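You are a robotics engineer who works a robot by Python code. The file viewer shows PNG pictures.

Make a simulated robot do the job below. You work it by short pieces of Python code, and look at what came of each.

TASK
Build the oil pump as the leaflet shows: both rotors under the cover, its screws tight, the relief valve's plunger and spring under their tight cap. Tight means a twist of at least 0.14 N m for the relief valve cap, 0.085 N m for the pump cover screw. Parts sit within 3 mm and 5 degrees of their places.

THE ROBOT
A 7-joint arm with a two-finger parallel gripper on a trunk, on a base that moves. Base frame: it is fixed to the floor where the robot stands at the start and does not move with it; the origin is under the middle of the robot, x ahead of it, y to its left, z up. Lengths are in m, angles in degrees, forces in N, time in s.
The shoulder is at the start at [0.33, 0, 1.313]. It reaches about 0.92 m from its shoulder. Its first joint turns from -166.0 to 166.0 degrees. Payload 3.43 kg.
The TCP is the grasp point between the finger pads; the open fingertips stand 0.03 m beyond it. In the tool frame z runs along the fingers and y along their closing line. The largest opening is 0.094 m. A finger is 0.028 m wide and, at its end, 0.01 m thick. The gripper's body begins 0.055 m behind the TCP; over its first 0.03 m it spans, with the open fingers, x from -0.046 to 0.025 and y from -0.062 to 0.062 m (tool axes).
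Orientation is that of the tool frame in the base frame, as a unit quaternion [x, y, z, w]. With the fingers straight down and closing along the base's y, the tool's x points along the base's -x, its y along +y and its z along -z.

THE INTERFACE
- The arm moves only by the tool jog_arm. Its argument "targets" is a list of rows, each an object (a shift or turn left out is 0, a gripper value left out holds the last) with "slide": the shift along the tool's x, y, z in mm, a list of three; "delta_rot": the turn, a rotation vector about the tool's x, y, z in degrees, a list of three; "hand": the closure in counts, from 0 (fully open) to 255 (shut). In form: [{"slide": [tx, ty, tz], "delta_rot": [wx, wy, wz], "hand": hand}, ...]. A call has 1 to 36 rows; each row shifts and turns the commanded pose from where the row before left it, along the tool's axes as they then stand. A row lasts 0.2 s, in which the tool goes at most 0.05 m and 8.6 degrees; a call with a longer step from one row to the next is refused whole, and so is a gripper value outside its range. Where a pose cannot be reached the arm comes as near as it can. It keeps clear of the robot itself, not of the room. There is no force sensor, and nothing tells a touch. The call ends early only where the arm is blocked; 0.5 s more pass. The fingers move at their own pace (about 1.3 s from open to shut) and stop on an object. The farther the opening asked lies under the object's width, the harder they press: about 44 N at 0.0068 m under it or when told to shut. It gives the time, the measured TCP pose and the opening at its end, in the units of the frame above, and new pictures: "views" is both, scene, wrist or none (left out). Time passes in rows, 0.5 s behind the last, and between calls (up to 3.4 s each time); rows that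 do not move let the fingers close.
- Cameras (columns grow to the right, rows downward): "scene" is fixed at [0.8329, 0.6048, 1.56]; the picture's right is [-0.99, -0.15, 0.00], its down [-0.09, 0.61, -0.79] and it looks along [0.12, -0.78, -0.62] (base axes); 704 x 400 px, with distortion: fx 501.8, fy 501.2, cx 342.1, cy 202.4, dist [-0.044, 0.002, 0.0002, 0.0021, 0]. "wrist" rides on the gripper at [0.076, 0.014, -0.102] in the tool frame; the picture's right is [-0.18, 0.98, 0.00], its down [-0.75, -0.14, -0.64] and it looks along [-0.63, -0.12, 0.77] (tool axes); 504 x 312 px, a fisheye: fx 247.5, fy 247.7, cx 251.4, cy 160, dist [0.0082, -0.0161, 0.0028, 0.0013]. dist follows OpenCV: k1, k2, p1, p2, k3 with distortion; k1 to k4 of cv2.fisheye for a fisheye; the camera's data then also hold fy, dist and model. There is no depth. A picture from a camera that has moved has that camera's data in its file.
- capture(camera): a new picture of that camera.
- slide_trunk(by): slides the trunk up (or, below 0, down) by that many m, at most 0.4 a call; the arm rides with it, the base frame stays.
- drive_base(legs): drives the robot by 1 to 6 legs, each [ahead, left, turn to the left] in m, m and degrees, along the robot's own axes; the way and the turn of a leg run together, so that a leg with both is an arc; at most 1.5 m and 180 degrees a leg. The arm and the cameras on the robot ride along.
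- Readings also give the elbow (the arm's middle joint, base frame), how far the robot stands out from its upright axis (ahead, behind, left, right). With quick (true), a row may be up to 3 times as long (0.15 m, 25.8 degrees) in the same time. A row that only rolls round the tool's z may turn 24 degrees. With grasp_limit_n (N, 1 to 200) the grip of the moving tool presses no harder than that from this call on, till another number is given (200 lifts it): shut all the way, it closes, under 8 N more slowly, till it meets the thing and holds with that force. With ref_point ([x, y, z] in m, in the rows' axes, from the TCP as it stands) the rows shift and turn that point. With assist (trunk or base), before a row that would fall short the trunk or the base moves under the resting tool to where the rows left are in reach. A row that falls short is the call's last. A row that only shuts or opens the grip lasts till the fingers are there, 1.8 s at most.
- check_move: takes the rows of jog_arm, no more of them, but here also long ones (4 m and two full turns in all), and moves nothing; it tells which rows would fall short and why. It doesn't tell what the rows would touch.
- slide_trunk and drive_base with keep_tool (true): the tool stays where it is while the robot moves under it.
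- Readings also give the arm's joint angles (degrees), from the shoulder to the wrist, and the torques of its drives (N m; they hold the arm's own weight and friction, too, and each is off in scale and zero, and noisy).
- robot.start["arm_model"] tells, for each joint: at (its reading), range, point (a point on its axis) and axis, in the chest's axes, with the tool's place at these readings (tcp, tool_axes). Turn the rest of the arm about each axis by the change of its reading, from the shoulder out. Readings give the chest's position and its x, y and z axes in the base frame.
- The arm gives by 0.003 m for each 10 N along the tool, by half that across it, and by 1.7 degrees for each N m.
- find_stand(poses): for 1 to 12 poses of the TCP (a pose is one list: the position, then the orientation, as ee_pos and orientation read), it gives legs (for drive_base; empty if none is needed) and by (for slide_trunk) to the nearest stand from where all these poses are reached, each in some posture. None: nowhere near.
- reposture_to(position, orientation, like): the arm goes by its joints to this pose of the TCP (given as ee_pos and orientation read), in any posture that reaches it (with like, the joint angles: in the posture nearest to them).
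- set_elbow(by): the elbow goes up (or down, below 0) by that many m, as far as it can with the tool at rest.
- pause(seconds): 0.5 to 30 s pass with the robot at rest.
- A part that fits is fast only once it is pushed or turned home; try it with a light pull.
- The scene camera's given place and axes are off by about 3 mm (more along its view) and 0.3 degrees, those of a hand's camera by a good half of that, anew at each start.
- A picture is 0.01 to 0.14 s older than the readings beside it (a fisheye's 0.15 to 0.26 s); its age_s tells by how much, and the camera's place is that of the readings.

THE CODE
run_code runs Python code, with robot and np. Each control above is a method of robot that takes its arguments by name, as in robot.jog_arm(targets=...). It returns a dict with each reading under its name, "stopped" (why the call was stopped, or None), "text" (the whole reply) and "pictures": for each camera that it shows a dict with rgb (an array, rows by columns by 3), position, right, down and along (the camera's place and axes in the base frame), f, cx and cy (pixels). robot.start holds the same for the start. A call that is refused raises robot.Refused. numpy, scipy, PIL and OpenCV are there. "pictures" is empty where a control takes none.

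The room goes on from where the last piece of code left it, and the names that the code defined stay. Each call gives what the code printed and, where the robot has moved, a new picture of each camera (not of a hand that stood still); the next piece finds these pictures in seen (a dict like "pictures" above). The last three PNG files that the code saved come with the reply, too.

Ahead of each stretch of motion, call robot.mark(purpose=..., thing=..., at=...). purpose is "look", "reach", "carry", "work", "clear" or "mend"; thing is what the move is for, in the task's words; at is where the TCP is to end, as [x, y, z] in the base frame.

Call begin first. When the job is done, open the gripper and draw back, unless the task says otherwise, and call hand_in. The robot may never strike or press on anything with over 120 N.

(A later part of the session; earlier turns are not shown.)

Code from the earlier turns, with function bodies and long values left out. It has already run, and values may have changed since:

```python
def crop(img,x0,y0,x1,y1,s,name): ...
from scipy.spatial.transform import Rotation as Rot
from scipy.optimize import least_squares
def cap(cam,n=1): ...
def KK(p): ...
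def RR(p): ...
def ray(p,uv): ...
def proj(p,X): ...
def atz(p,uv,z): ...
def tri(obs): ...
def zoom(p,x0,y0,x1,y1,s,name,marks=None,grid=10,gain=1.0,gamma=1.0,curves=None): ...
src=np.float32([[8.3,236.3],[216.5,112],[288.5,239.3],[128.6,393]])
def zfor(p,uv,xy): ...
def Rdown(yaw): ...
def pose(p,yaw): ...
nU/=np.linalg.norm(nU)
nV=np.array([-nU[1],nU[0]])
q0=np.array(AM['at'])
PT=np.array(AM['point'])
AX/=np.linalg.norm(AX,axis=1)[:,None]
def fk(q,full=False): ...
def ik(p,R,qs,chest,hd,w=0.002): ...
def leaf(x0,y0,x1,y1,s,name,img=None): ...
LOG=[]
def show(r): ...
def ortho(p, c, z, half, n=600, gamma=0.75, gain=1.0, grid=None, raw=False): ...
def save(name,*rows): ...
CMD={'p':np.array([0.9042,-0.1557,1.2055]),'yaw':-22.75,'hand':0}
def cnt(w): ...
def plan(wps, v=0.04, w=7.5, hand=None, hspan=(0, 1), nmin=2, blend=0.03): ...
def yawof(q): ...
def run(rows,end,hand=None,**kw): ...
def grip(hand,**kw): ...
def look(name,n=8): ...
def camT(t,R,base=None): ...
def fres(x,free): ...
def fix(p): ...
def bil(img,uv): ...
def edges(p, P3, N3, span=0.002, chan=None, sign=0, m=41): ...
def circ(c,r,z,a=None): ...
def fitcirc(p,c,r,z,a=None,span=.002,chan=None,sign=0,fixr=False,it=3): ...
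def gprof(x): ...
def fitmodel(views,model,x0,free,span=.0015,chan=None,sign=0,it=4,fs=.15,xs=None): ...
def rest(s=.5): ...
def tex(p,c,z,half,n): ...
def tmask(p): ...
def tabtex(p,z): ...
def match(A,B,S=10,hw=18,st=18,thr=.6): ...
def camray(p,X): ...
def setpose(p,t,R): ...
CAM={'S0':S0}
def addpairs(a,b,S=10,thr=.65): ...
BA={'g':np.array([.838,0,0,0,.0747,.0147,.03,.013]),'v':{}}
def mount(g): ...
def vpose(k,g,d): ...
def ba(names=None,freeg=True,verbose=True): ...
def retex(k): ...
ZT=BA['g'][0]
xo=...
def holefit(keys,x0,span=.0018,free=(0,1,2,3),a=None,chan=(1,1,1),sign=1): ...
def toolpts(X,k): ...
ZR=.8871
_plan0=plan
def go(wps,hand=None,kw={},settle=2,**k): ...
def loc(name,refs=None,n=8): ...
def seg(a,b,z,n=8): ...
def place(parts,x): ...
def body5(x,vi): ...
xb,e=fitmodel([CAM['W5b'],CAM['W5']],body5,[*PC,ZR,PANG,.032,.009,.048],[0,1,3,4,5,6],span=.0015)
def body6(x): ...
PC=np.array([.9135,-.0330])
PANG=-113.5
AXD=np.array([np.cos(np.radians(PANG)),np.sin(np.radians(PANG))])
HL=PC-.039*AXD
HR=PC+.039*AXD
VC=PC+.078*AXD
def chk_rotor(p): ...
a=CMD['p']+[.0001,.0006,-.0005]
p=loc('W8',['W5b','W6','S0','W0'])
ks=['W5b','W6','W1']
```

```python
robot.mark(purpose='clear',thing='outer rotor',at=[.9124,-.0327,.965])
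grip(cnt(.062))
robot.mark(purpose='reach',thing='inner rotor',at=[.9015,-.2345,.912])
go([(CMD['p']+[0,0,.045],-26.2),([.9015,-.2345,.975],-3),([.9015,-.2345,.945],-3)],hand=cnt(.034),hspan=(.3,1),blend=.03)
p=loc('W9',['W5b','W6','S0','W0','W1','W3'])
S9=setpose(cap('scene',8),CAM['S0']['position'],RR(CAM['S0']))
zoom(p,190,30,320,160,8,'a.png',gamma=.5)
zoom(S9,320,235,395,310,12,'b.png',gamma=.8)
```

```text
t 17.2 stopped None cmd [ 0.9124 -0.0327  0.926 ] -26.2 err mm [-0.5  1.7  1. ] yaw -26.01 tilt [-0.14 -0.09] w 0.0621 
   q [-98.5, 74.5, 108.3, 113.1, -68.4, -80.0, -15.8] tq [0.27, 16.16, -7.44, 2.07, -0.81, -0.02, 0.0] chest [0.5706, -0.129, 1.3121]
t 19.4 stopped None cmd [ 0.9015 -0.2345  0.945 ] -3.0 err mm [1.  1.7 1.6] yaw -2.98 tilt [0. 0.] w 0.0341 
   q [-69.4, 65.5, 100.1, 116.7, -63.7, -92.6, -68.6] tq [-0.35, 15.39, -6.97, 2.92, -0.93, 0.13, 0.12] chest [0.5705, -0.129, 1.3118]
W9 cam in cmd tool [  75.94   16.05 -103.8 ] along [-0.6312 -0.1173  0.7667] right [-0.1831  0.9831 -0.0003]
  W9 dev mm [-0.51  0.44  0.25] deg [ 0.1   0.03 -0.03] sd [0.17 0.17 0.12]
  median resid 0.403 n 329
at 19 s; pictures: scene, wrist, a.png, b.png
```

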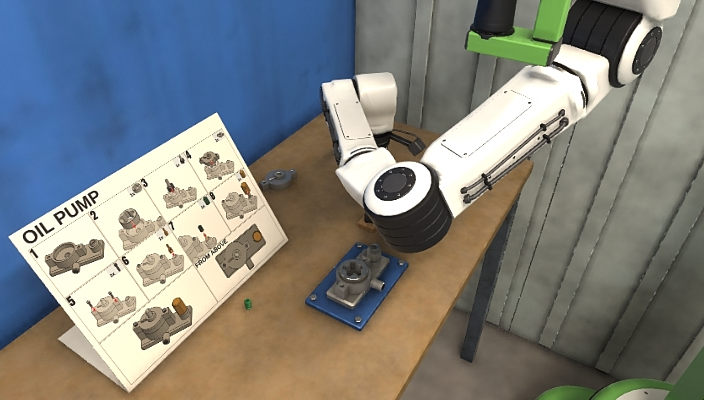

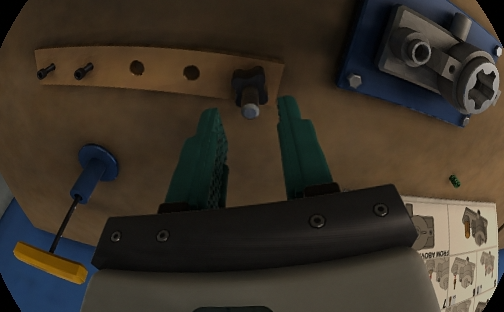

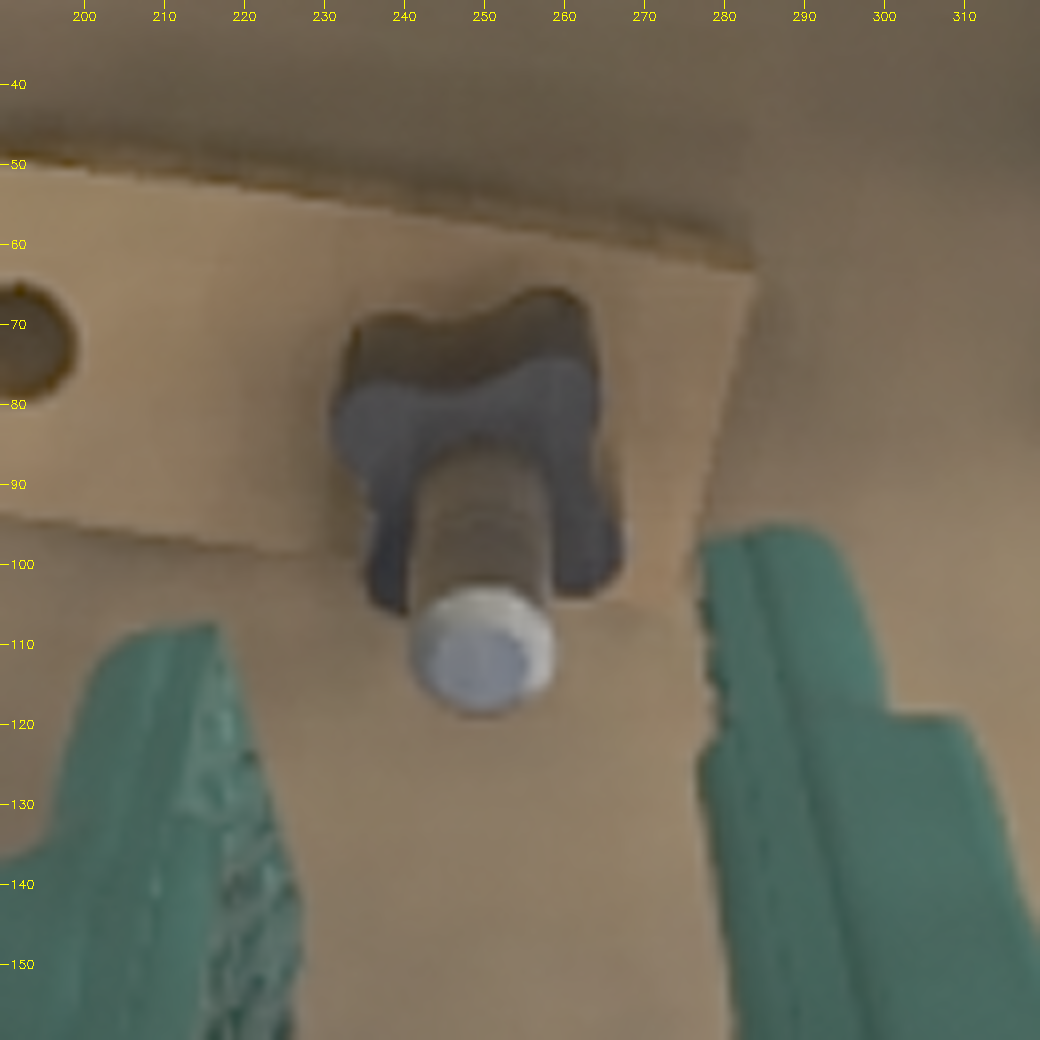

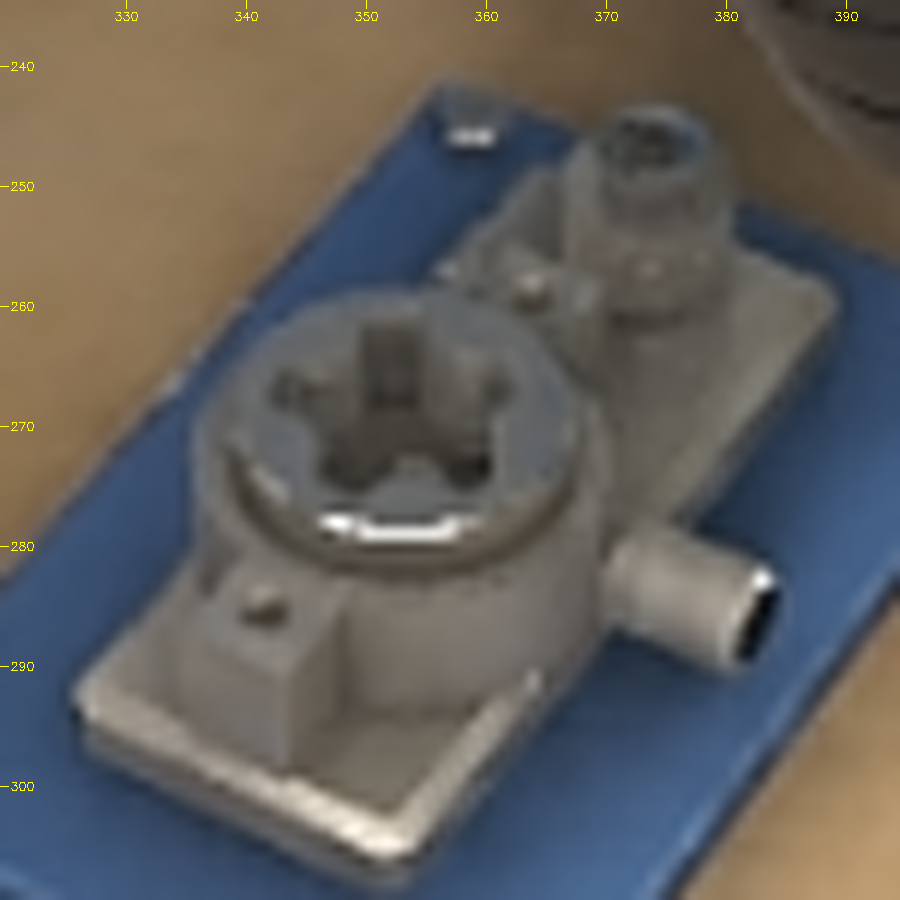

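```python
for k,S in [('W9',0)]:
    retex(k)
    for a in CAM:
        if a!=k: addpairs(a,k,3)
ba()
def iprof(x,ang):
    cx,cy,z,th,r0,a4,a8=x[:7];t=np.radians(np.array(ang,float));u=t-np.radians(th)
    r=r0+a4*np.cos(4*u)+a8*np.cos(8*u);dr=-4*a4*np.sin(4*u)-8*a8*np.sin(8*u)
    er=np.c_[np.cos(t),np.sin(t),0*t];et=np.c_[-np.sin(t),np.cos(t),0*t];N=er*r[:,None]-et*dr[:,None];N/=np.linalg.norm(N,axis=1)[:,None]
    return np.array([cx,cy,z])+er*r[:,None],N
p=CAM['W9']
xt,e=holefit(['W9','W5b','W6'],[.9018,-.2345,.9015,.004],span=.0012,sign=0,chan=(-1,0,1));print('top',xt,e)
xt,e=holefit(['W9','W5b','W6'],[.9018,-.2345,.899,.006],span=.0012,sign=0,chan=None);print('top6',xt,e)
A9=np.r_[np.arange(28,335,4)]
xi,e=fitmodel([p],lambda x:iprof(x,A9),[xt[0],xt[1],.866,43,.0125,.002,0],range(7),span=.002,chan=(-1,0,1),sign=-1);print(xi,e)
xi2,e=fitmodel([p],lambda x:iprof(x,np.arange(135,225,3)),np.r_[xi[:2],.844,xi[3:]],[2,3],span=.002,chan=(1,1,1),sign=1);print(xi2,e)
save('a.png',[ortho(p,xi,xi[2],.02,n=700,gamma=.5),zoom(p,215,55,285,125,10,None,gamma=.5,curves=[proj(p,iprof(xi,A9)[0]),proj(p,iprof(xi2,np.arange(135,225,3))[0]),proj(p,circ(xt,xt[3],xt[2])[0])])])
```

```text
table 0.8353 mount rot [-0.22 -0.17 -0.32] t [75.54 13.73 29.99 13.24] sd [0.49 1.24 1.34 1.63 0.31 0.25 0.4  0.12]
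  S0 dev mm [ 2.49 -1.56 -2.88] deg [ 0.19 -0.14 -0.18] sd [1.15 1.04 0.93]
  W0 dev mm [ 0.51 -1.04 -0.34] deg [-0.06 -0.07 -0.13] sd [0.57 0.56 0.51]
  W1 dev mm [-0.01  1.28 -0.55] deg [-0.06 -0.02 -0.06] sd [0.52 0.4  0.46]
  W2 dev mm [-1.15 -0.31  2.95] deg [-0.18  0.11 -0.03] sd [0.53 0.53 0.35]
  W3 dev mm [-0.79 -0.19 -0.65] deg [-0.24 -0.05 -0.08] sd [0.48 0.52 0.36]
  W4 dev mm [-0.32 -0.51 -0.05] deg [-0.27  0.01 -0.05] sd [0.48 0.51 0.35]
  W5 dev mm [ 4.27 -5.64  0.26] deg [-0.22 -0.06  0.64] sd [0.33 0.33 0.31]
  W5b dev mm [ 1.43  0.06 -0.12] deg [ 0.17 -0.08 -0.1 ] sd [0.32 0.32 0.31]
  W6 dev mm [-0.5   0.62 -0.34] deg [ 0.18 -0.1   0.22] sd [0.32 0.32 0.31]
  W7 dev mm [-0.63  0.35 -0.41] deg [ 0.15 -0.11  0.12] sd [0.32 0.33 0.31]
  W8 dev mm [-0.55  0.6   1.21] deg [-0.02 -0.03  0.11] sd [0.32 0.33 0.32]
  W9 dev mm [-0.06  0.04  0.14] deg [ 0.01  0.06 -0.14] sd [0.4  0.41 0.33]
  median resid 0.285 n 4613
top [ 0.9022 -0.2344  0.9022  0.0048] 0.2564737684298268
top6 [ 0.9025 -0.2352  0.8998  0.0057] 0.19265252996071403
[   1.4642   -0.383    -0.4795 -136.326     0.1377    0.0238    0.0036] 1.9871329685348065
[   1.4642   -0.383     0.8443 -138.7896    0.1377    0.0238    0.0036] 0.08476912255357225
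at 19 s; pictures: a.png
```

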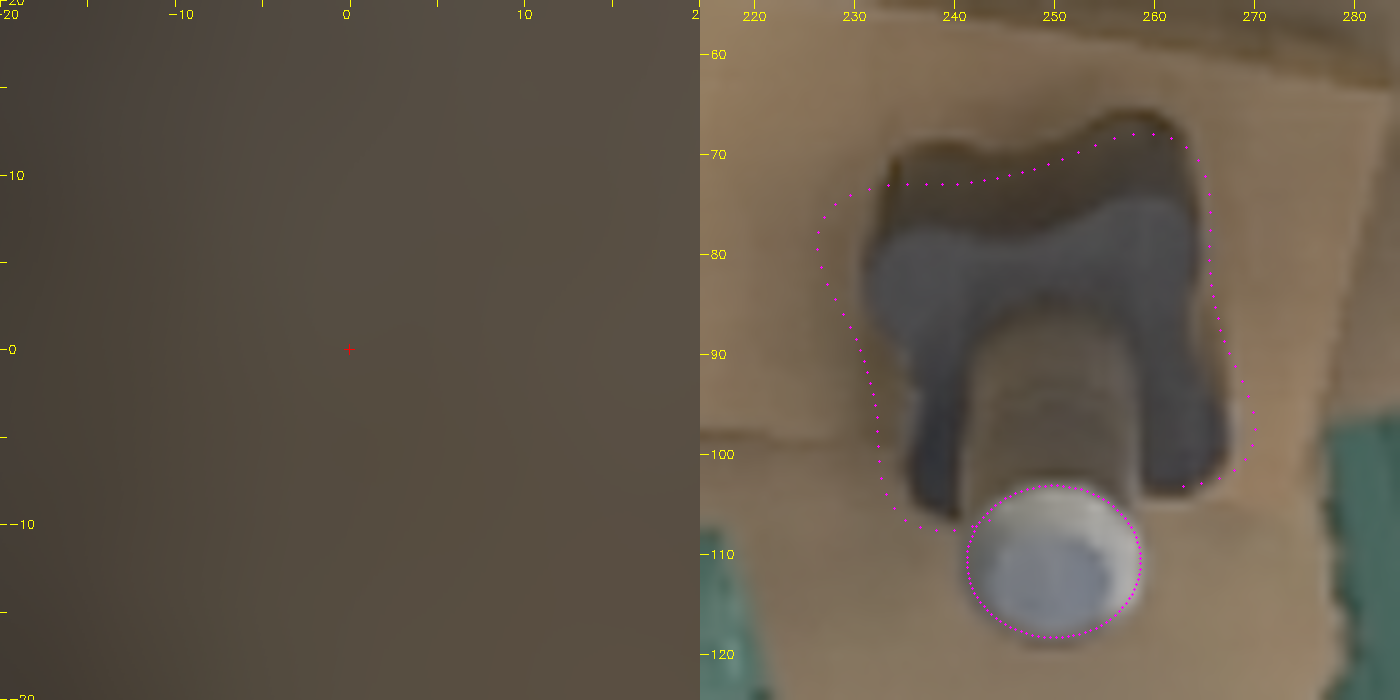

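```python
def refpump():
    global PC,HL,HR,VC,AXD,PANG,ZR,xb,SH
    def m(x,vi): return body5(x,0) if vi<2 else body6(x)
    xb,e=fitmodel([CAM[k] for k in ('W5','W5b','W6','W7','W8')],m,xb,[0,1,2,3],span=.0015)
    PC=xb[:2].copy();ZR=xb[2];PANG=xb[3];AXD=np.array([np.cos(np.radians(PANG)),np.sin(np.radians(PANG))]);HL=PC-.039*AXD;HR=PC+.039*AXD;VC=PC+.078*AXD
    SH=holefit(['W5','W5b'],[*(PC+.003*AXD),ZR-.012,.0065],free=(0,1,3))[0]
    print('pump',xb[:4],e,'shaft',SH,(SH[:2]-PC)@AXD,np.cross(AXD,SH[:2]-PC))
refpump()
p=CAM['W9']
for z in (.864,.866,.868):
    xi,e=fitmodel([p],lambda x:iprof(x,A9),[.9025,-.235,z,43,.0125,.002,0],[0,1,3,4,5,6],span=.0025,chan=(-1,0,1),sign=-1);print(xi,e)
xi,e=fitmodel([p],lambda x:iprof(x,A9),[.9025,-.235,.866,43,.0125,.002,0],[0,1,3,4,5,6],span=.0025,chan=(-1,0,1),sign=-1)
xi2,e=fitmodel([p],lambda x:iprof(x,np.arange(135,225,3)),np.r_[xi[:2],.844,xi[3:]],[2,3],span=.002,chan=(1,1,1),sign=1);print(xi2,e)
print('rack holes',holefit(['W9','W5b','W1'],[.8815,-.281,.845,.0055],span=.003))
save('a.png',[ortho(p,xi,xi[2],.02,n=700,gamma=.5),zoom(p,215,55,285,125,10,None,gamma=.5,curves=[proj(p,iprof(xi,A9)[0]),proj(p,iprof(xi2,np.arange(135,225,3))[0]),proj(p,circ(xi,.006,xi[2])[0])])])
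```

```text
pump [   0.914    -0.0335    0.8872 -113.5246] 0.19482442538186906 shaft [ 0.9127 -0.0359  0.8752  0.0066] 0.0026446128031713664 -0.00027869329312856254
[ 0.9039 -0.2358  0.864  41.8035  0.0139  0.0029  0.0001] 0.3174384334588653
[ 0.9031 -0.2356  0.866  41.6275  0.0138  0.0028  0.0001] 0.2541496777818397
[ 0.9023 -0.2353  0.868  41.63    0.0136  0.0028  0.0001] 0.2621460653150091
[ 0.9031 -0.2356  0.8463 41.449   0.0138  0.0028  0.0001] 0.15265595738292667
rack holes (array([ 0.8824, -0.2812,  0.8458,  0.0069]), np.float64(0.24073166906796217))
at 19 s; pictures: a.png
```

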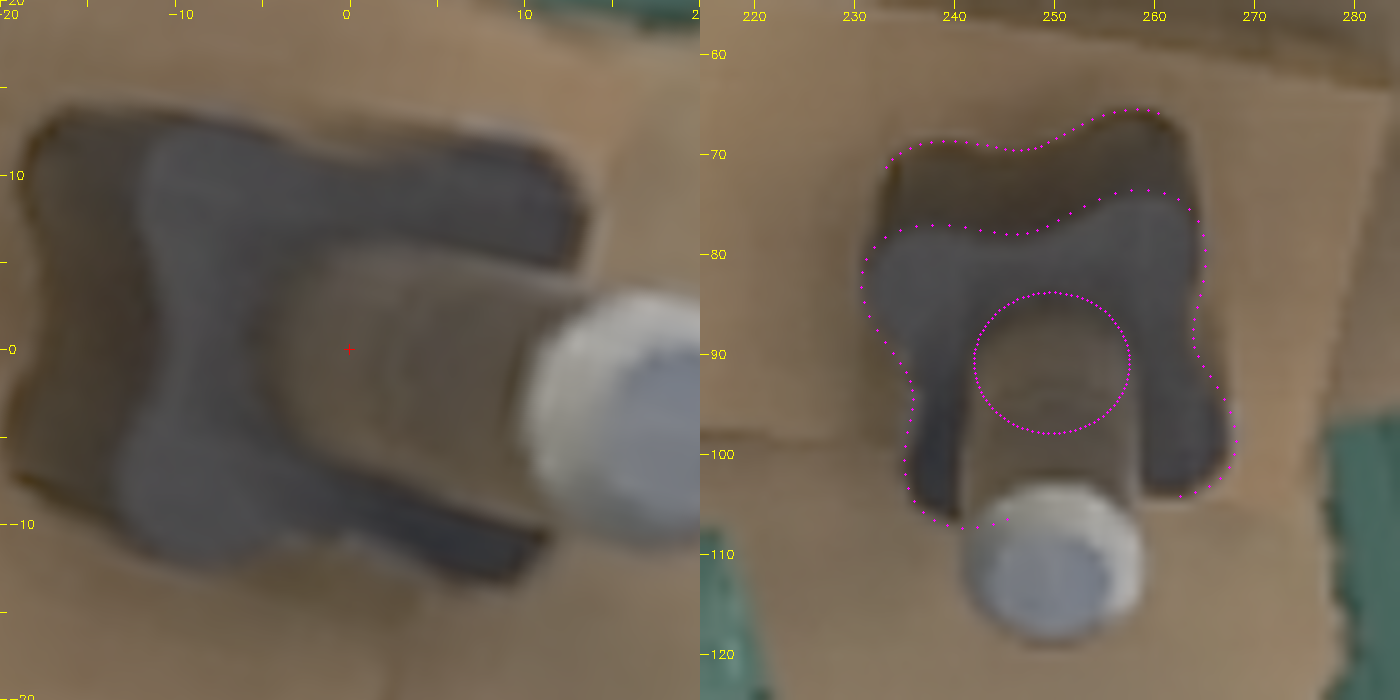

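```python
go([([.9026,-.2353,.9165],-3)],v=.02)
grip(255)
p=loc('W10',['W9','W5b','W6','S0','W1'])
A10=np.arange(100,270,3)
xi,e=fitmodel([p],lambda x:iprof(x,A10),[.9026,-.2353,.8673,41.6,.0136,.0028,.0001],[0,1,3],span=.0015,chan=(-1,0,1),sign=-1);print(xi,e)
xi2,e=fitmodel([p],lambda x:iprof(x,np.arange(125,235,3)),np.r_[xi[:2],.8453,xi[3:]],[0,1,3],span=.002,chan=(1,1,1),sign=1);print(xi2,e)
zoom(p,200,60,300,160,10,'a.png',gamma=.5,curves=[proj(p,iprof(xi,A10)[0]),proj(p,iprof(xi2,np.arange(125,235,3))[0])])
def intool(k,X):
    t,Rm=mount(BA['g']);R=RR(CAM[k])@Rm.T;return (np.array(X)-CAM[k]['position'])@R+t
def toolyaw(k):
    t,Rm=mount(BA['g']);R=RR(CAM[k])@Rm.T;return np.degrees(np.arctan2(-R[0,1],R[1,1]))
IT=intool('W10',xi[:3]);IB=intool('W10',xi2[:3]);print(IT,IB,toolyaw('W10'))
```

```text
t 20.4 stopped None cmd [ 0.9026 -0.2353  0.9165] -3.0 err mm [-0.2 -0.9  0.8] yaw -2.98 tilt [0. 0.] w 0.0341 
   q [-69.9, 63.3, 102.9, 114.2, -60.6, -90.2, -67.1] tq [-0.22, 13.97, -6.69, 2.76, -0.84, 0.06, 0.1] chest [0.5706, -0.129, 1.3119]
t 21.6 stopped None cmd [ 0.9026 -0.2353  0.9165] -3.0 err mm [ 0.  -0.9  0.5] yaw -2.98 tilt [0. 0.] w 0.0106 
   q [-69.9, 63.3, 102.9, 114.2, -60.5, -90.2, -67.0] tq [-0.06, 14.82, -6.96, 2.93, -0.95, -0.03, 0.06] chest [0.5706, -0.129, 1.3119]
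W10 cam in cmd tool [  75.58   16.77 -102.3 ] along [-0.6298 -0.119   0.7676] right [-0.1854  0.9827  0.0002]
  W10 dev mm [-0.2   0.07 -1.39] deg [-0.02 -0.01 -0.18] sd [0.15 0.16 0.12]
  median resid 0.4 n 294
[ 0.9027 -0.2358  0.8673 40.038   0.0136  0.0028  0.0001] 0.4384026095608062
[ 0.9033 -0.236   0.8453 41.8872  0.0136  0.0028  0.0001] 0.1918407036971092
[-0.0003 -0.0006  0.0478] [-0.001  -0.0007  0.0698] -3.181392707108355
at 22 s; pictures: scene, wrist, a.png
```

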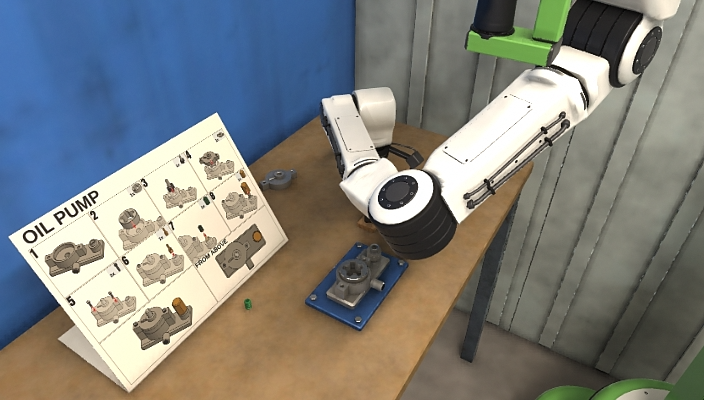

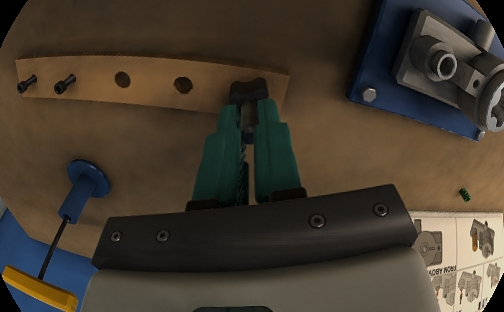

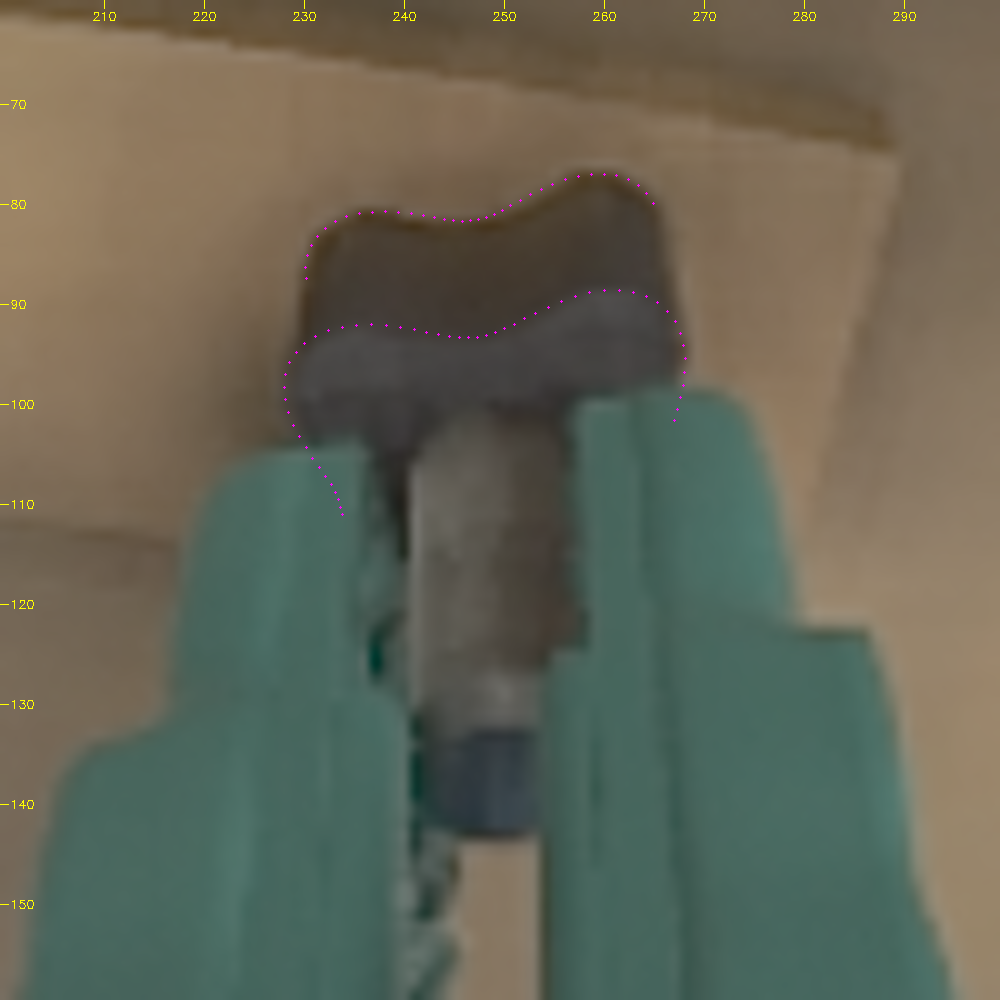

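```python
SH=PC+.003*AXD
IOFF=np.array([-.0007,-.0007,.0698])
yw=-23.4;tg=np.r_[SH,.901]-Rdown(yw).apply(IOFF);print(tg)
robot.mark(purpose='carry',thing='inner rotor',at=list(map(float,tg-[0,0,.026])))
p0=CMD['p'].copy()
rows1,e1=_plan0([(p0+[0,0,.018],-3)],v=.012)
CMDs=dict(CMD);CMD['p']=e1[:3].copy()
rows2,e2=_plan0([(p0+[0,0,.085],-3),(tg+[0,0,.032],yw),(tg,yw)],blend=.03,v=.035);CMD.update(CMDs)
run(rows1+rows2+[{},{}],e2)
p=loc('W11',['W5b','W6','W8','S0','W0'])
def chk_inner(p,k):
    t,Rm=mount(BA['g']);R=RR(p)@Rm.T;B=p['position']+R@(IOFF-t);print('pred bottom',B,'ang',toolyaw(k)+44.9)
    ang=toolyaw(k)+44.9
    xb2,e=fitmodel([p],lambda x:iprof(x,np.arange(105,215,3)),np.r_[B,ang,xi[4:]],[0,1,3],span=.0012);print('bottom',xb2[:4],e)
    xt2,e=fitmodel([p],lambda x:iprof(x,np.arange(90,240,3)),np.r_[B+[0,0,.022],ang,xi[4:]],[0,1,3],span=.0012);print('top',xt2[:4],e)
    def om(x):
        P3,N=gprof(x);d=(P3[:,:2]-x[:2]);ok=(d@nU<.004)|(abs(d@nV)>.017);return P3[ok],N[ok]
    P3,N=gprof(np.r_[PC,.897,-113.5,xo[4:]]);d=P3[:,:2]-PC;sel=(d@nU<-.002)
    xr,e=fitmodel([p],lambda x:tuple(a[sel] for a in gprof(x)),np.r_[PC,.897,-113.5,xo[4:]],[0,1,3],span=.001);print('outer',xr[:4],e)
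    print('body',fitmodel([p],body6,xb,[0,1],span=.0012)[0][:2],'SH',SH)
    zoom(p,190,40,320,160,9,'a.png',gamma=.6,curves=[proj(p,iprof(xb2,np.arange(105,215,3))[0]),proj(p,iprof(xt2,np.arange(90,240,3))[0]),proj(p,gprof(xr)[0])])
chk_inner(p,'W11')
```

```text
[ 0.9125 -0.0354  0.9708]
t 24.9 stopped None cmd [ 0.9125 -0.0354  0.9708] -23.4 err mm [-0.8  1.1  0.4] yaw -23.07 tilt [0.14 0.09] w 0.0106 
   q [-99.0, 75.6, 102.4, 117.0, -71.4, -85.7, -19.7] tq [0.25, 16.88, -8.21, 2.09, -1.0, -0.14, 0.03] chest [0.5716, -0.1289, 1.3112]
W11 cam in cmd tool [  77.46   14.94 -103.  ] along [-0.6329 -0.114   0.7658] right [-0.1804  0.9836 -0.0026]
  W11 dev mm [-1.17  0.32 -0.23] deg [-0.08 -0.08  0.02] sd [0.07 0.07 0.03]
  median resid 0.24 n 977
pred bottom [ 0.9118 -0.0361  0.9008] ang 21.52408227766898
bottom [ 0.911  -0.0366  0.9008 18.2421] 0.463293917261165
top [ 0.9115 -0.036   0.9228 18.6964] 0.23348222899106058
outer [   0.9144   -0.0335    0.897  -112.983 ] 0.16023444282834032
body [ 0.9141 -0.0334] SH [ 0.9128 -0.0363]
at 25 s; pictures: scene, wrist, a.png
```

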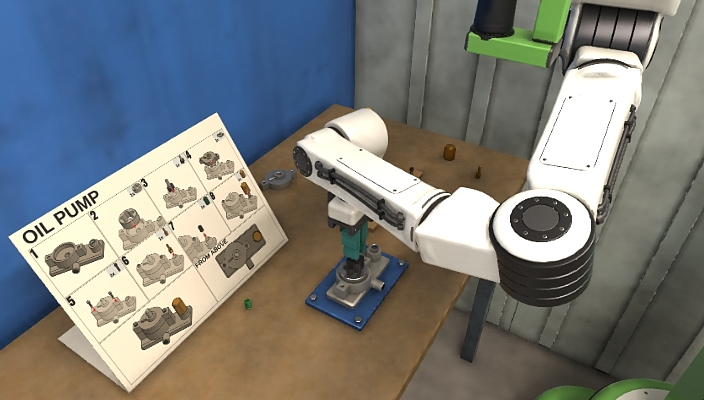

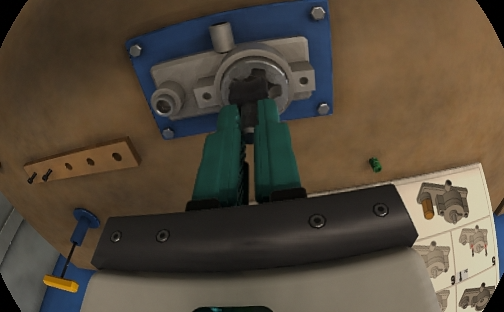

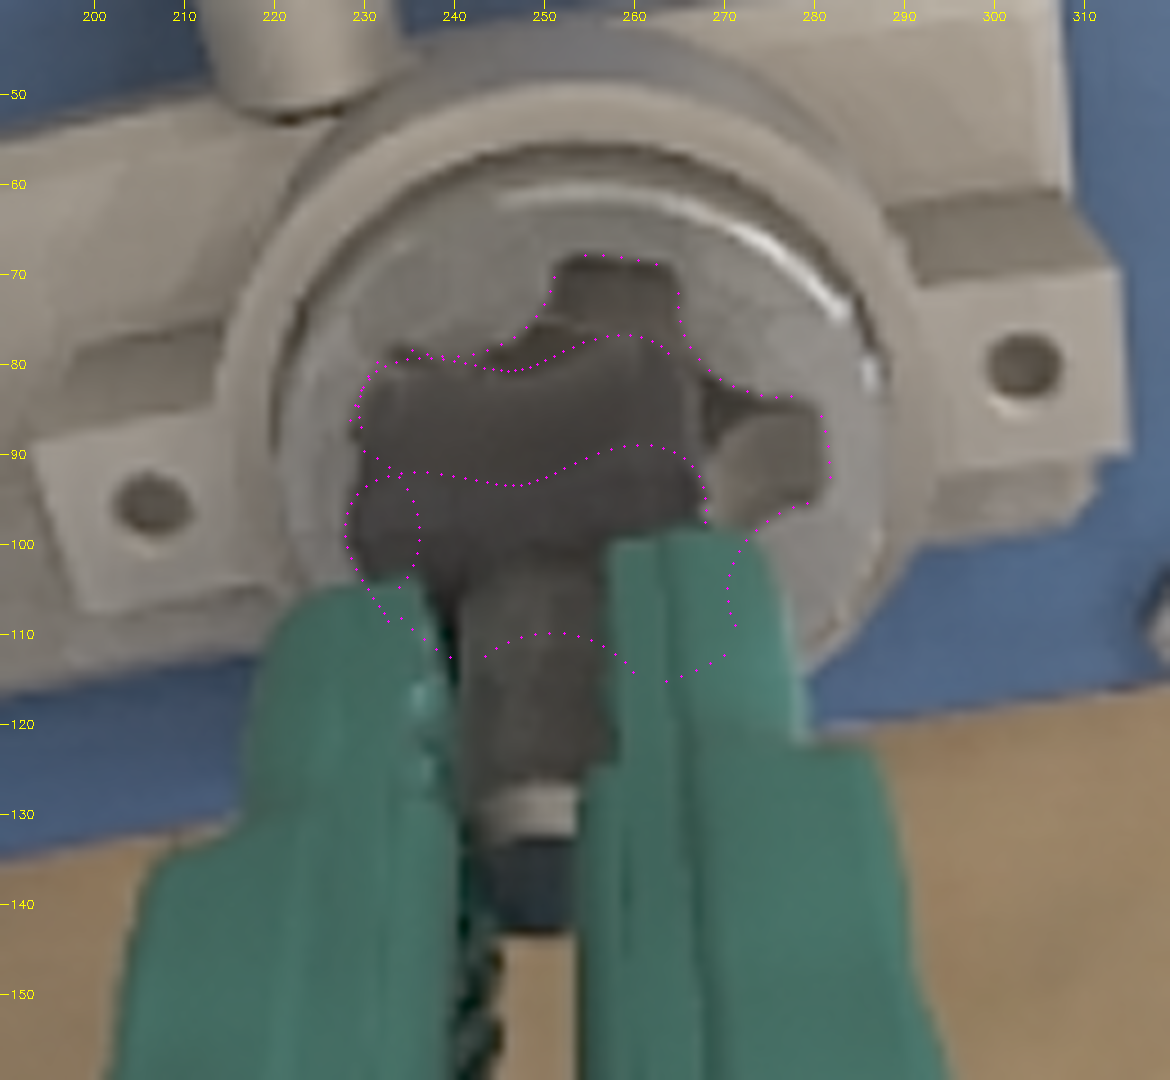

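```python
a=CMD['p']+[.0012,-.0001,-.002]
go([(a,-22.8),(a+[0,0,-.008],-22.8)],v=.004,blend=.001)
p=loc('W12',['W5b','W6','W8','W11','S0'])
chk_inner(p,'W12')
```

```text
t 26.5 stopped None cmd [ 0.9137 -0.0355  0.9608] -22.8 err mm [-0.4  0.6  0.2] yaw -22.73 tilt [0.13 0.09] w 0.0106 
   q [-98.9, 74.8, 103.2, 116.1, -70.4, -85.2, -19.8] tq [0.25, 16.38, -8.25, 1.7, -0.94, 0.11, 0.08] chest [0.5716, -0.1289, 1.3112]
W12 cam in cmd tool [  77.72   15.46 -103.7 ] along [-0.6323 -0.1187  0.7656] right [-0.1831  0.9831  0.001 ]
  W12 dev mm [-0.8   0.31  0.06] deg [-0.05 -0.14  0.01] sd [0.05 0.06 0.03]
  median resid 0.205 n 1076
pred bottom [ 0.9134 -0.0361  0.8911] ang 22.108342183686556
bottom [ 0.9138 -0.0358  0.8911 26.6992] 0.37377840492569886
top [ 0.9131 -0.036   0.9131 21.1402] 0.3428177615602073
outer [   0.9141   -0.0335    0.897  -114.191 ] 0.15817079746995957
body [ 0.9141 -0.0337] SH [ 0.9128 -0.0363]
at 27 s; pictures: scene, wrist, a.png
```

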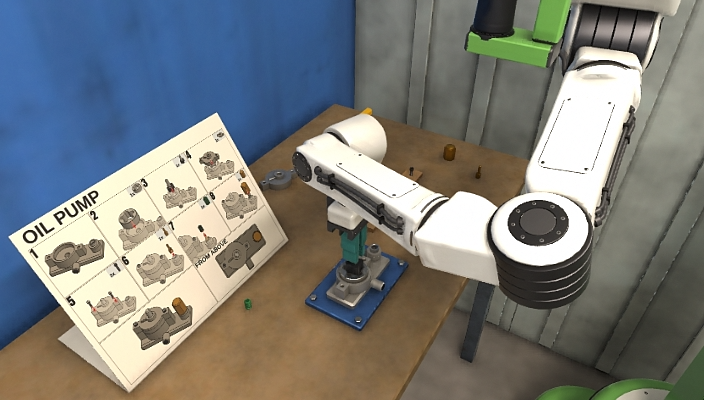

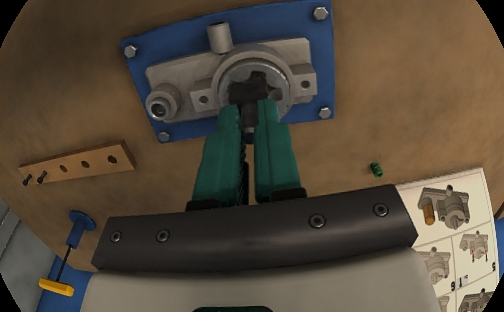

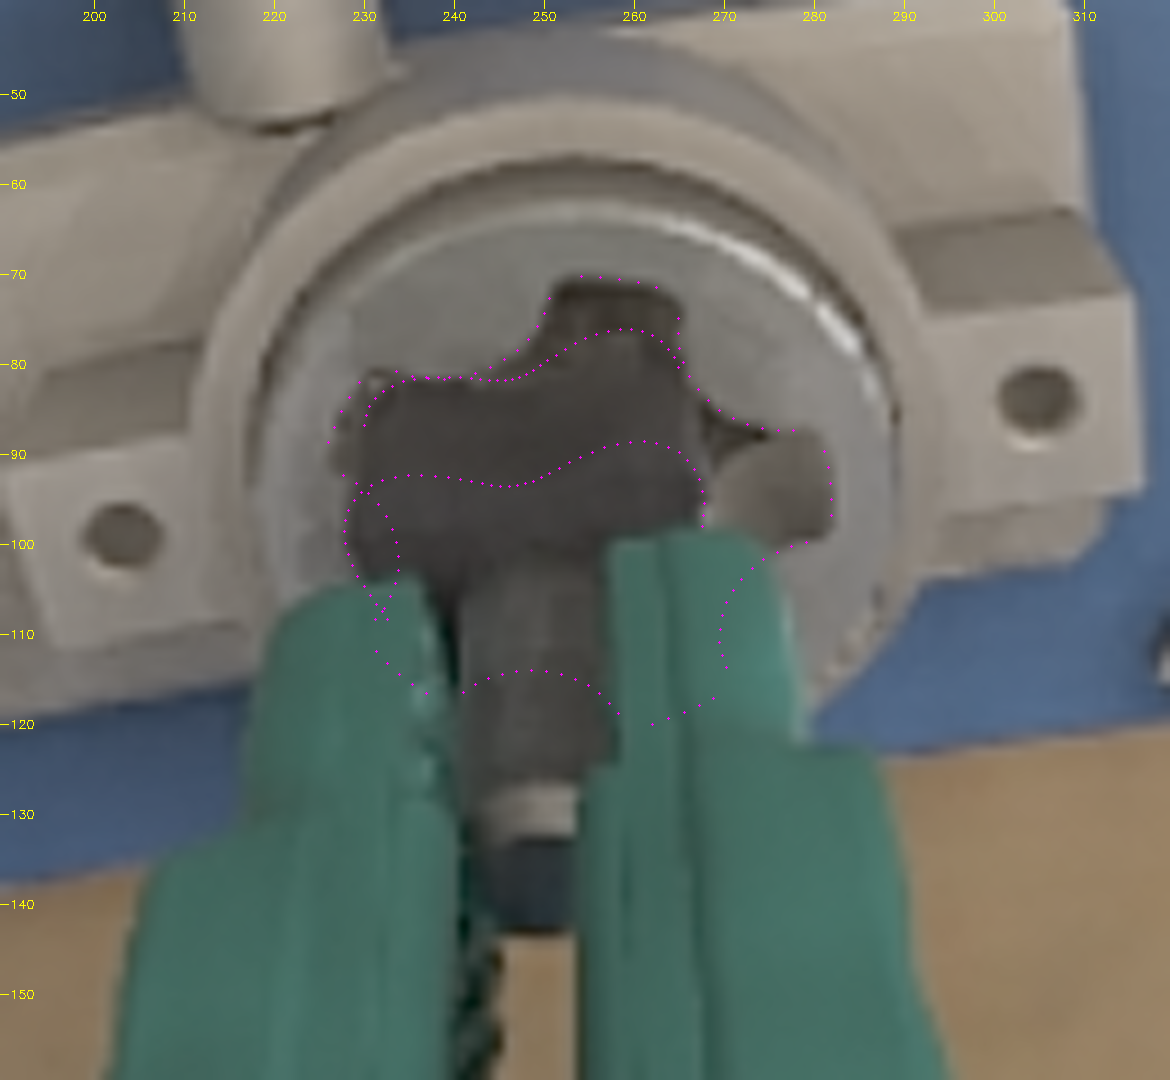

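```python
a=CMD['p']+[-.0004,-.0002,-.002]
go([(a,-23.1),(a+[0,0,-.0155],-23.1)],v=.004,blend=.001)
p=loc('W13',['W5b','W6','W8','W11','W12','S0'])
chk_inner(p,'W13')
```

```text
t 28.2 stopped None cmd [ 0.9133 -0.0357  0.9433] -23.1 err mm [0.3 1.9 1.4] yaw -23.18 tilt [-0.02 -0.11] w 0.0106 
   q [-98.9, 73.5, 104.7, 114.9, -68.7, -84.1, -18.7] tq [0.6, 16.43, -8.0, 1.83, -0.83, -0.04, 0.04] chest [0.5715, -0.1289, 1.3113]
W13 cam in cmd tool [  76.87   15.67 -103.8 ] along [-0.631  -0.1189  0.7666] right [-0.1856  0.9826 -0.0004]
  W13 dev mm [-0.03  0.24  0.69] deg [-0.11 -0.12 -0.19] sd [0.05 0.05 0.02]
  median resid 0.211 n 1192
pred bottom [ 0.9137 -0.0365  0.8742] ang 21.61039497070213
bottom [ 0.9132 -0.0386  0.8742 18.3462] 0.49084165169218946
top [ 0.9137 -0.0358  0.8962 21.1081] 0.25815644851201625
outer [   0.9141   -0.0333    0.897  -113.7025] 0.22825696130515302
body [ 0.9141 -0.0335] SH [ 0.9128 -0.0363]
at 28 s; pictures: scene, wrist, a.png
```

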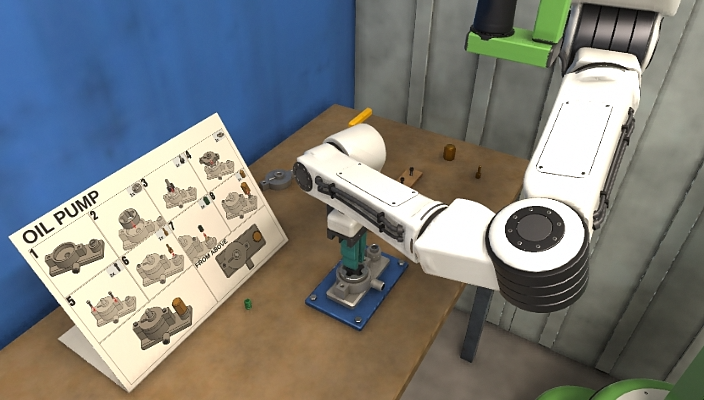

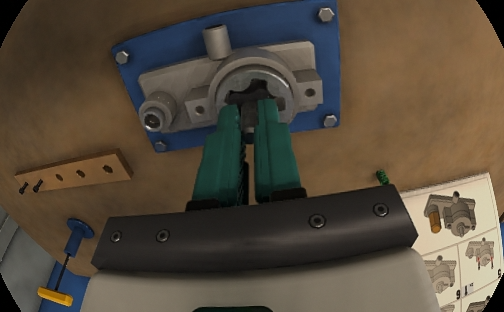

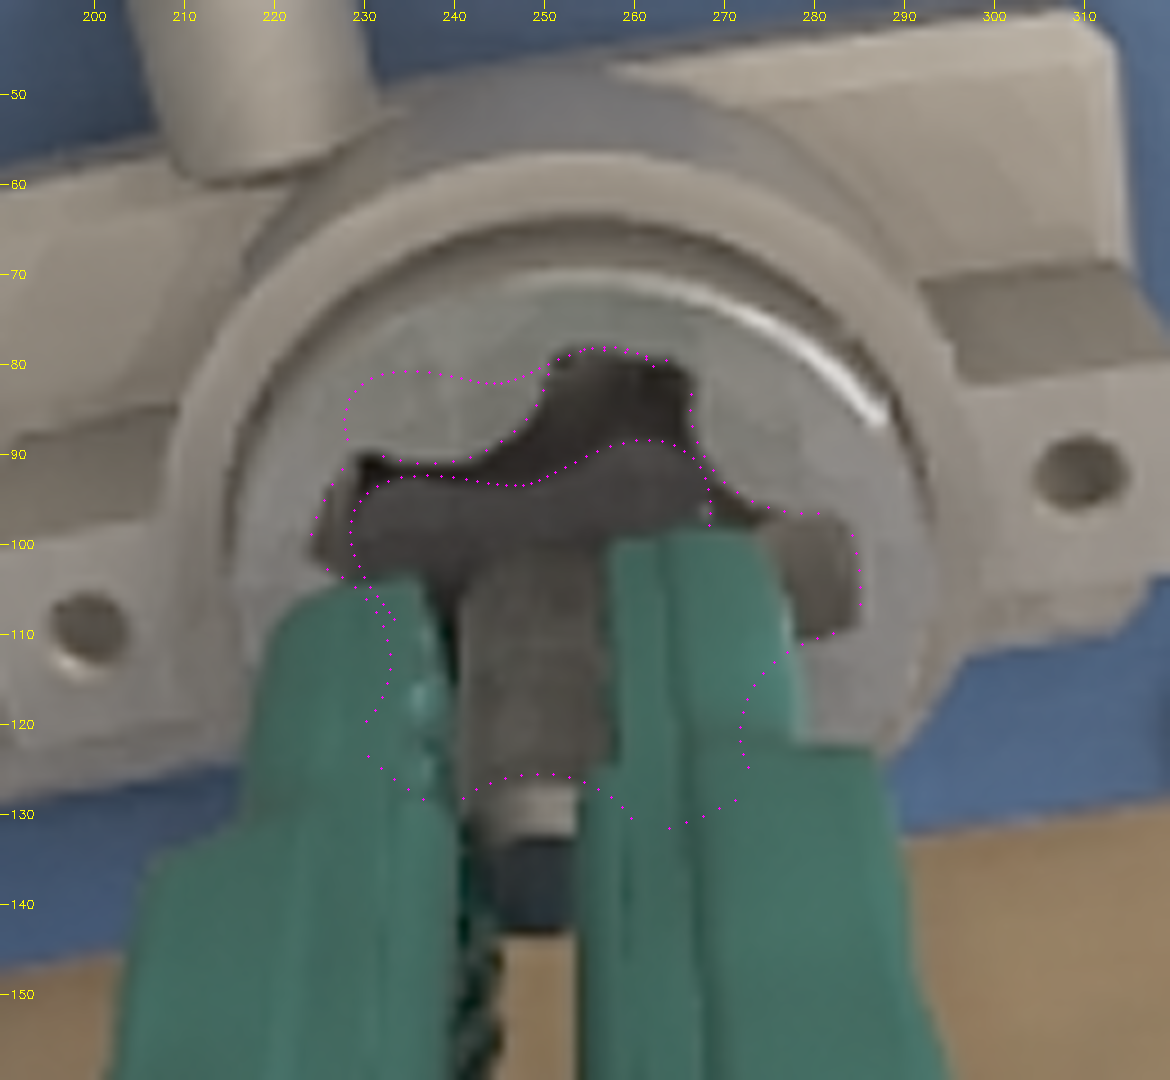

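```python
CH=np.array([.571,-.129,1.3122]);HD=-22.72;RB=Rot.from_euler('z',HD,degrees=True).as_matrix()
def frames(q):
    R=np.eye(3);t=np.zeros(3);pts=[];ax=[]
    for i in range(7):
        pts.append(CH+RB@(R@PT[i]+t));ax.append(RB@R@AX[i])
        Ri=Rot.from_rotvec(AX[i]*np.radians(q[i]-q0[i])).as_matrix();t=t+R@(PT[i]-Ri@PT[i]);R=R@Ri
    return np.array(pts),np.array(ax)
for q,uv in [([-52.5,64.7,94.8,80.7,-65.8,-81.6,-58.7],(261,124)),([-93.1,79.2,100.2,115.0,-75.6,-85.6,-20.7],(287,133)),([-98.4,74.6,108.3,113.3,-68.4,-80.1,-15.9],(305,186))]:
    pts,ax=frames(np.array(q));s=least_squares(lambda s:proj(CAM['S0'],pts[5]+s*ax[5])-uv,[0.]);print(s.x,s.fun,pts[5],ax[5])
# leaflet corners
def lf(x):
    b0=np.array([x[0],x[1],ZT]);d=np.array([np.cos(x[2]),np.sin(x[2]),0]);n=np.array([d[1],-d[0],0]);up=n*np.sin(x[3])+np.array([0,0,np.cos(x[3])])
    return np.array([b0+x[4]*d+x[5]*up,b0+x[5]*up,b0,b0+x[4]*d])
s=least_squares(lambda x:(proj(CAM['S0'],lf(x))-src).ravel(),[1.066,-.157,1.17,.3,.42,.3]);LF=lf(s.x);print(s.x,s.fun,LF)
q=np.array(LOG[-1]['joint angles'])
for pp,yw in [([.913,-.036,1.0],-23),([.98,-.17,1.0],0),([1.05,-.3,.98],20),([1.141,-.356,.94],44.5),([1.141,-.356,.872],44.5)]:
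    q,e=ik(pp,Rdown(yw).as_matrix(),q,CH,HD);pts,ax=frames(q);capc=pts[5]+s.x[0]*0
    print(np.round(q),'J6',pts[5],'axis',ax[5],'elbow',pts[3])
```

```text
[-0.0948] [-1.4616 -5.884 ] [ 1.0459 -0.2745  1.0886] [-0.8065 -0.5912  0.0042]
[-0.0977] [-0.4245 -1.2583] [ 0.934  -0.0549  1.2011] [-0.7214 -0.6925 -0.0048]
[-0.0963] [-0.472  -1.0101] [ 0.9122 -0.0318  1.132 ] [-0.6693 -0.743   0.0011]
[ 1.0684 -0.1564  1.1619  0.523   0.4233  0.3017] [-0.4212  0.2697  0.2747 -0.0898 -0.1238  0.3052  0.3378 -0.4691] [[ 1.375   0.172   1.0966]
 [ 1.2066 -0.2163  1.0966]
 [ 1.0684 -0.1564  0.8353]
 [ 1.2367  0.232   0.8353]]
[-98.  78.  99. 118. -75. -88. -21.] J6 [ 0.913 -0.036  1.205] axis [-0.6919 -0.722  -0.    ] elbow [0.6956 0.2118 1.2265]
[-73.  73.  93. 108. -73. -92. -57.] J6 [ 0.98  -0.17   1.205] axis [-0.8376 -0.5462 -0.    ] elbow [0.8243 0.1214 1.2022]
[-49.  71.  87.  85. -71. -91. -78.] J6 [ 1.05  -0.3    1.185] axis [-0.8497 -0.5272 -0.    ] elbow [ 0.9013 -0.0049  1.1919]
[-32.  70.  82.  52. -70. -84. -88.] J6 [ 1.141 -0.356  1.145] axis [-0.684  -0.7294 -0.    ] elbow [ 0.9234 -0.1116  1.1919]
[-28.  66.  83.  44. -68. -77. -83.] J6 [ 1.141 -0.356  1.077] axis [-0.6289 -0.7775 -0.    ] elbow [ 0.9127 -0.1329  1.1632]
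at 28 s; pictures: none, as the robot has not moved
```

```python
cl,_=tri([(CAM['S0'],(263.7,181.5)),(CAM['W1'],(250.5,164.6)),(CAM['W2'],(215.5,190.3))]);cr,_=tri([(CAM['S0'],(291.5,170.5)),(CAM['W1'],(218.2,159.2))]);print(cl,cr,_)
CC=(cl+cr)/2;ca=np.degrees(np.arctan2(*(cl-cr)[1::-1]));print(CC,ca)
robot.mark(purpose='clear',thing='inner rotor',at=[.9133,-.0357,.985])
grip(cnt(.026))
robot.mark(purpose='reach',thing='pump cover',at=[float(CC[0]),float(CC[1]),.873])
rows,end=_plan0([(CMD['p']+[0,0,.055],-23.1),([1.02,-.275,.99],22),([CC[0],CC[1],.955],ca),([CC[0],CC[1],.92],ca)],hand=cnt(.082),hspan=(.25,1),blend=.04)
ck=robot.check_move(targets=rows)['text'];print(len(rows),ck)
if 'every row' in ck:
    run(rows+[{},{}],end,cnt(.082))
    p=loc('W14',['W1','W2','W3','W4','S0'])
    zoom(p,160,20,340,180,7,'a.png',gamma=.6)
    S14=setpose(cap('scene',8),CAM['S0']['position'],RR(CAM['S0']))
    zoom(S14,320,235,395,310,12,'b.png',gamma=.8)
```

```text
[ 1.1684 -0.3282  0.8531] [ 1.1125 -0.3824  0.8537] [array([0.28, 0.25]), array([0.1 , 0.38])]
[ 1.1404 -0.3553  0.8534] 44.12282519599891
t 29.0 stopped None cmd [ 0.9133 -0.0357  0.9433] -23.1 err mm [0.5 1.9 1.2] yaw -23.18 tilt [-0.02 -0.11] w 0.026 
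   q [-98.9, 73.5, 104.7, 114.8, -68.7, -84.1, -18.7] tq [0.02, 15.93, -7.33, 2.13, -0.87, -0.02, 0.06] chest [0.5715, -0.1289, 1.3112]
14 every row is in reach
t 32.3 stopped None cmd [ 1.1404 -0.3553  0.92  ] 44.1 err mm [-1.8  0.7  1.7] yaw 44.3 tilt [-0.26  0.02] w 0.0824 
   q [-31.0, 67.0, 78.4, 51.1, -65.2, -84.5, -86.0] tq [-0.24, 25.39, -6.4, 2.79, -0.84, 0.1, 0.1] chest [0.5715, -0.129, 1.3121]
W14 cam in cmd tool [  77.62   14.69 -103.4 ] along [-0.6287 -0.1126  0.7694] right [-0.1813  0.9834 -0.0043]
  W14 dev mm [-1.58 -0.83 -0.04] deg [-0.01  0.19  0.21] sd [0.52 0.61 0.56]
  median resid 0.44 n 33
at 32 s; pictures: scene, wrist, a.png, b.png
```

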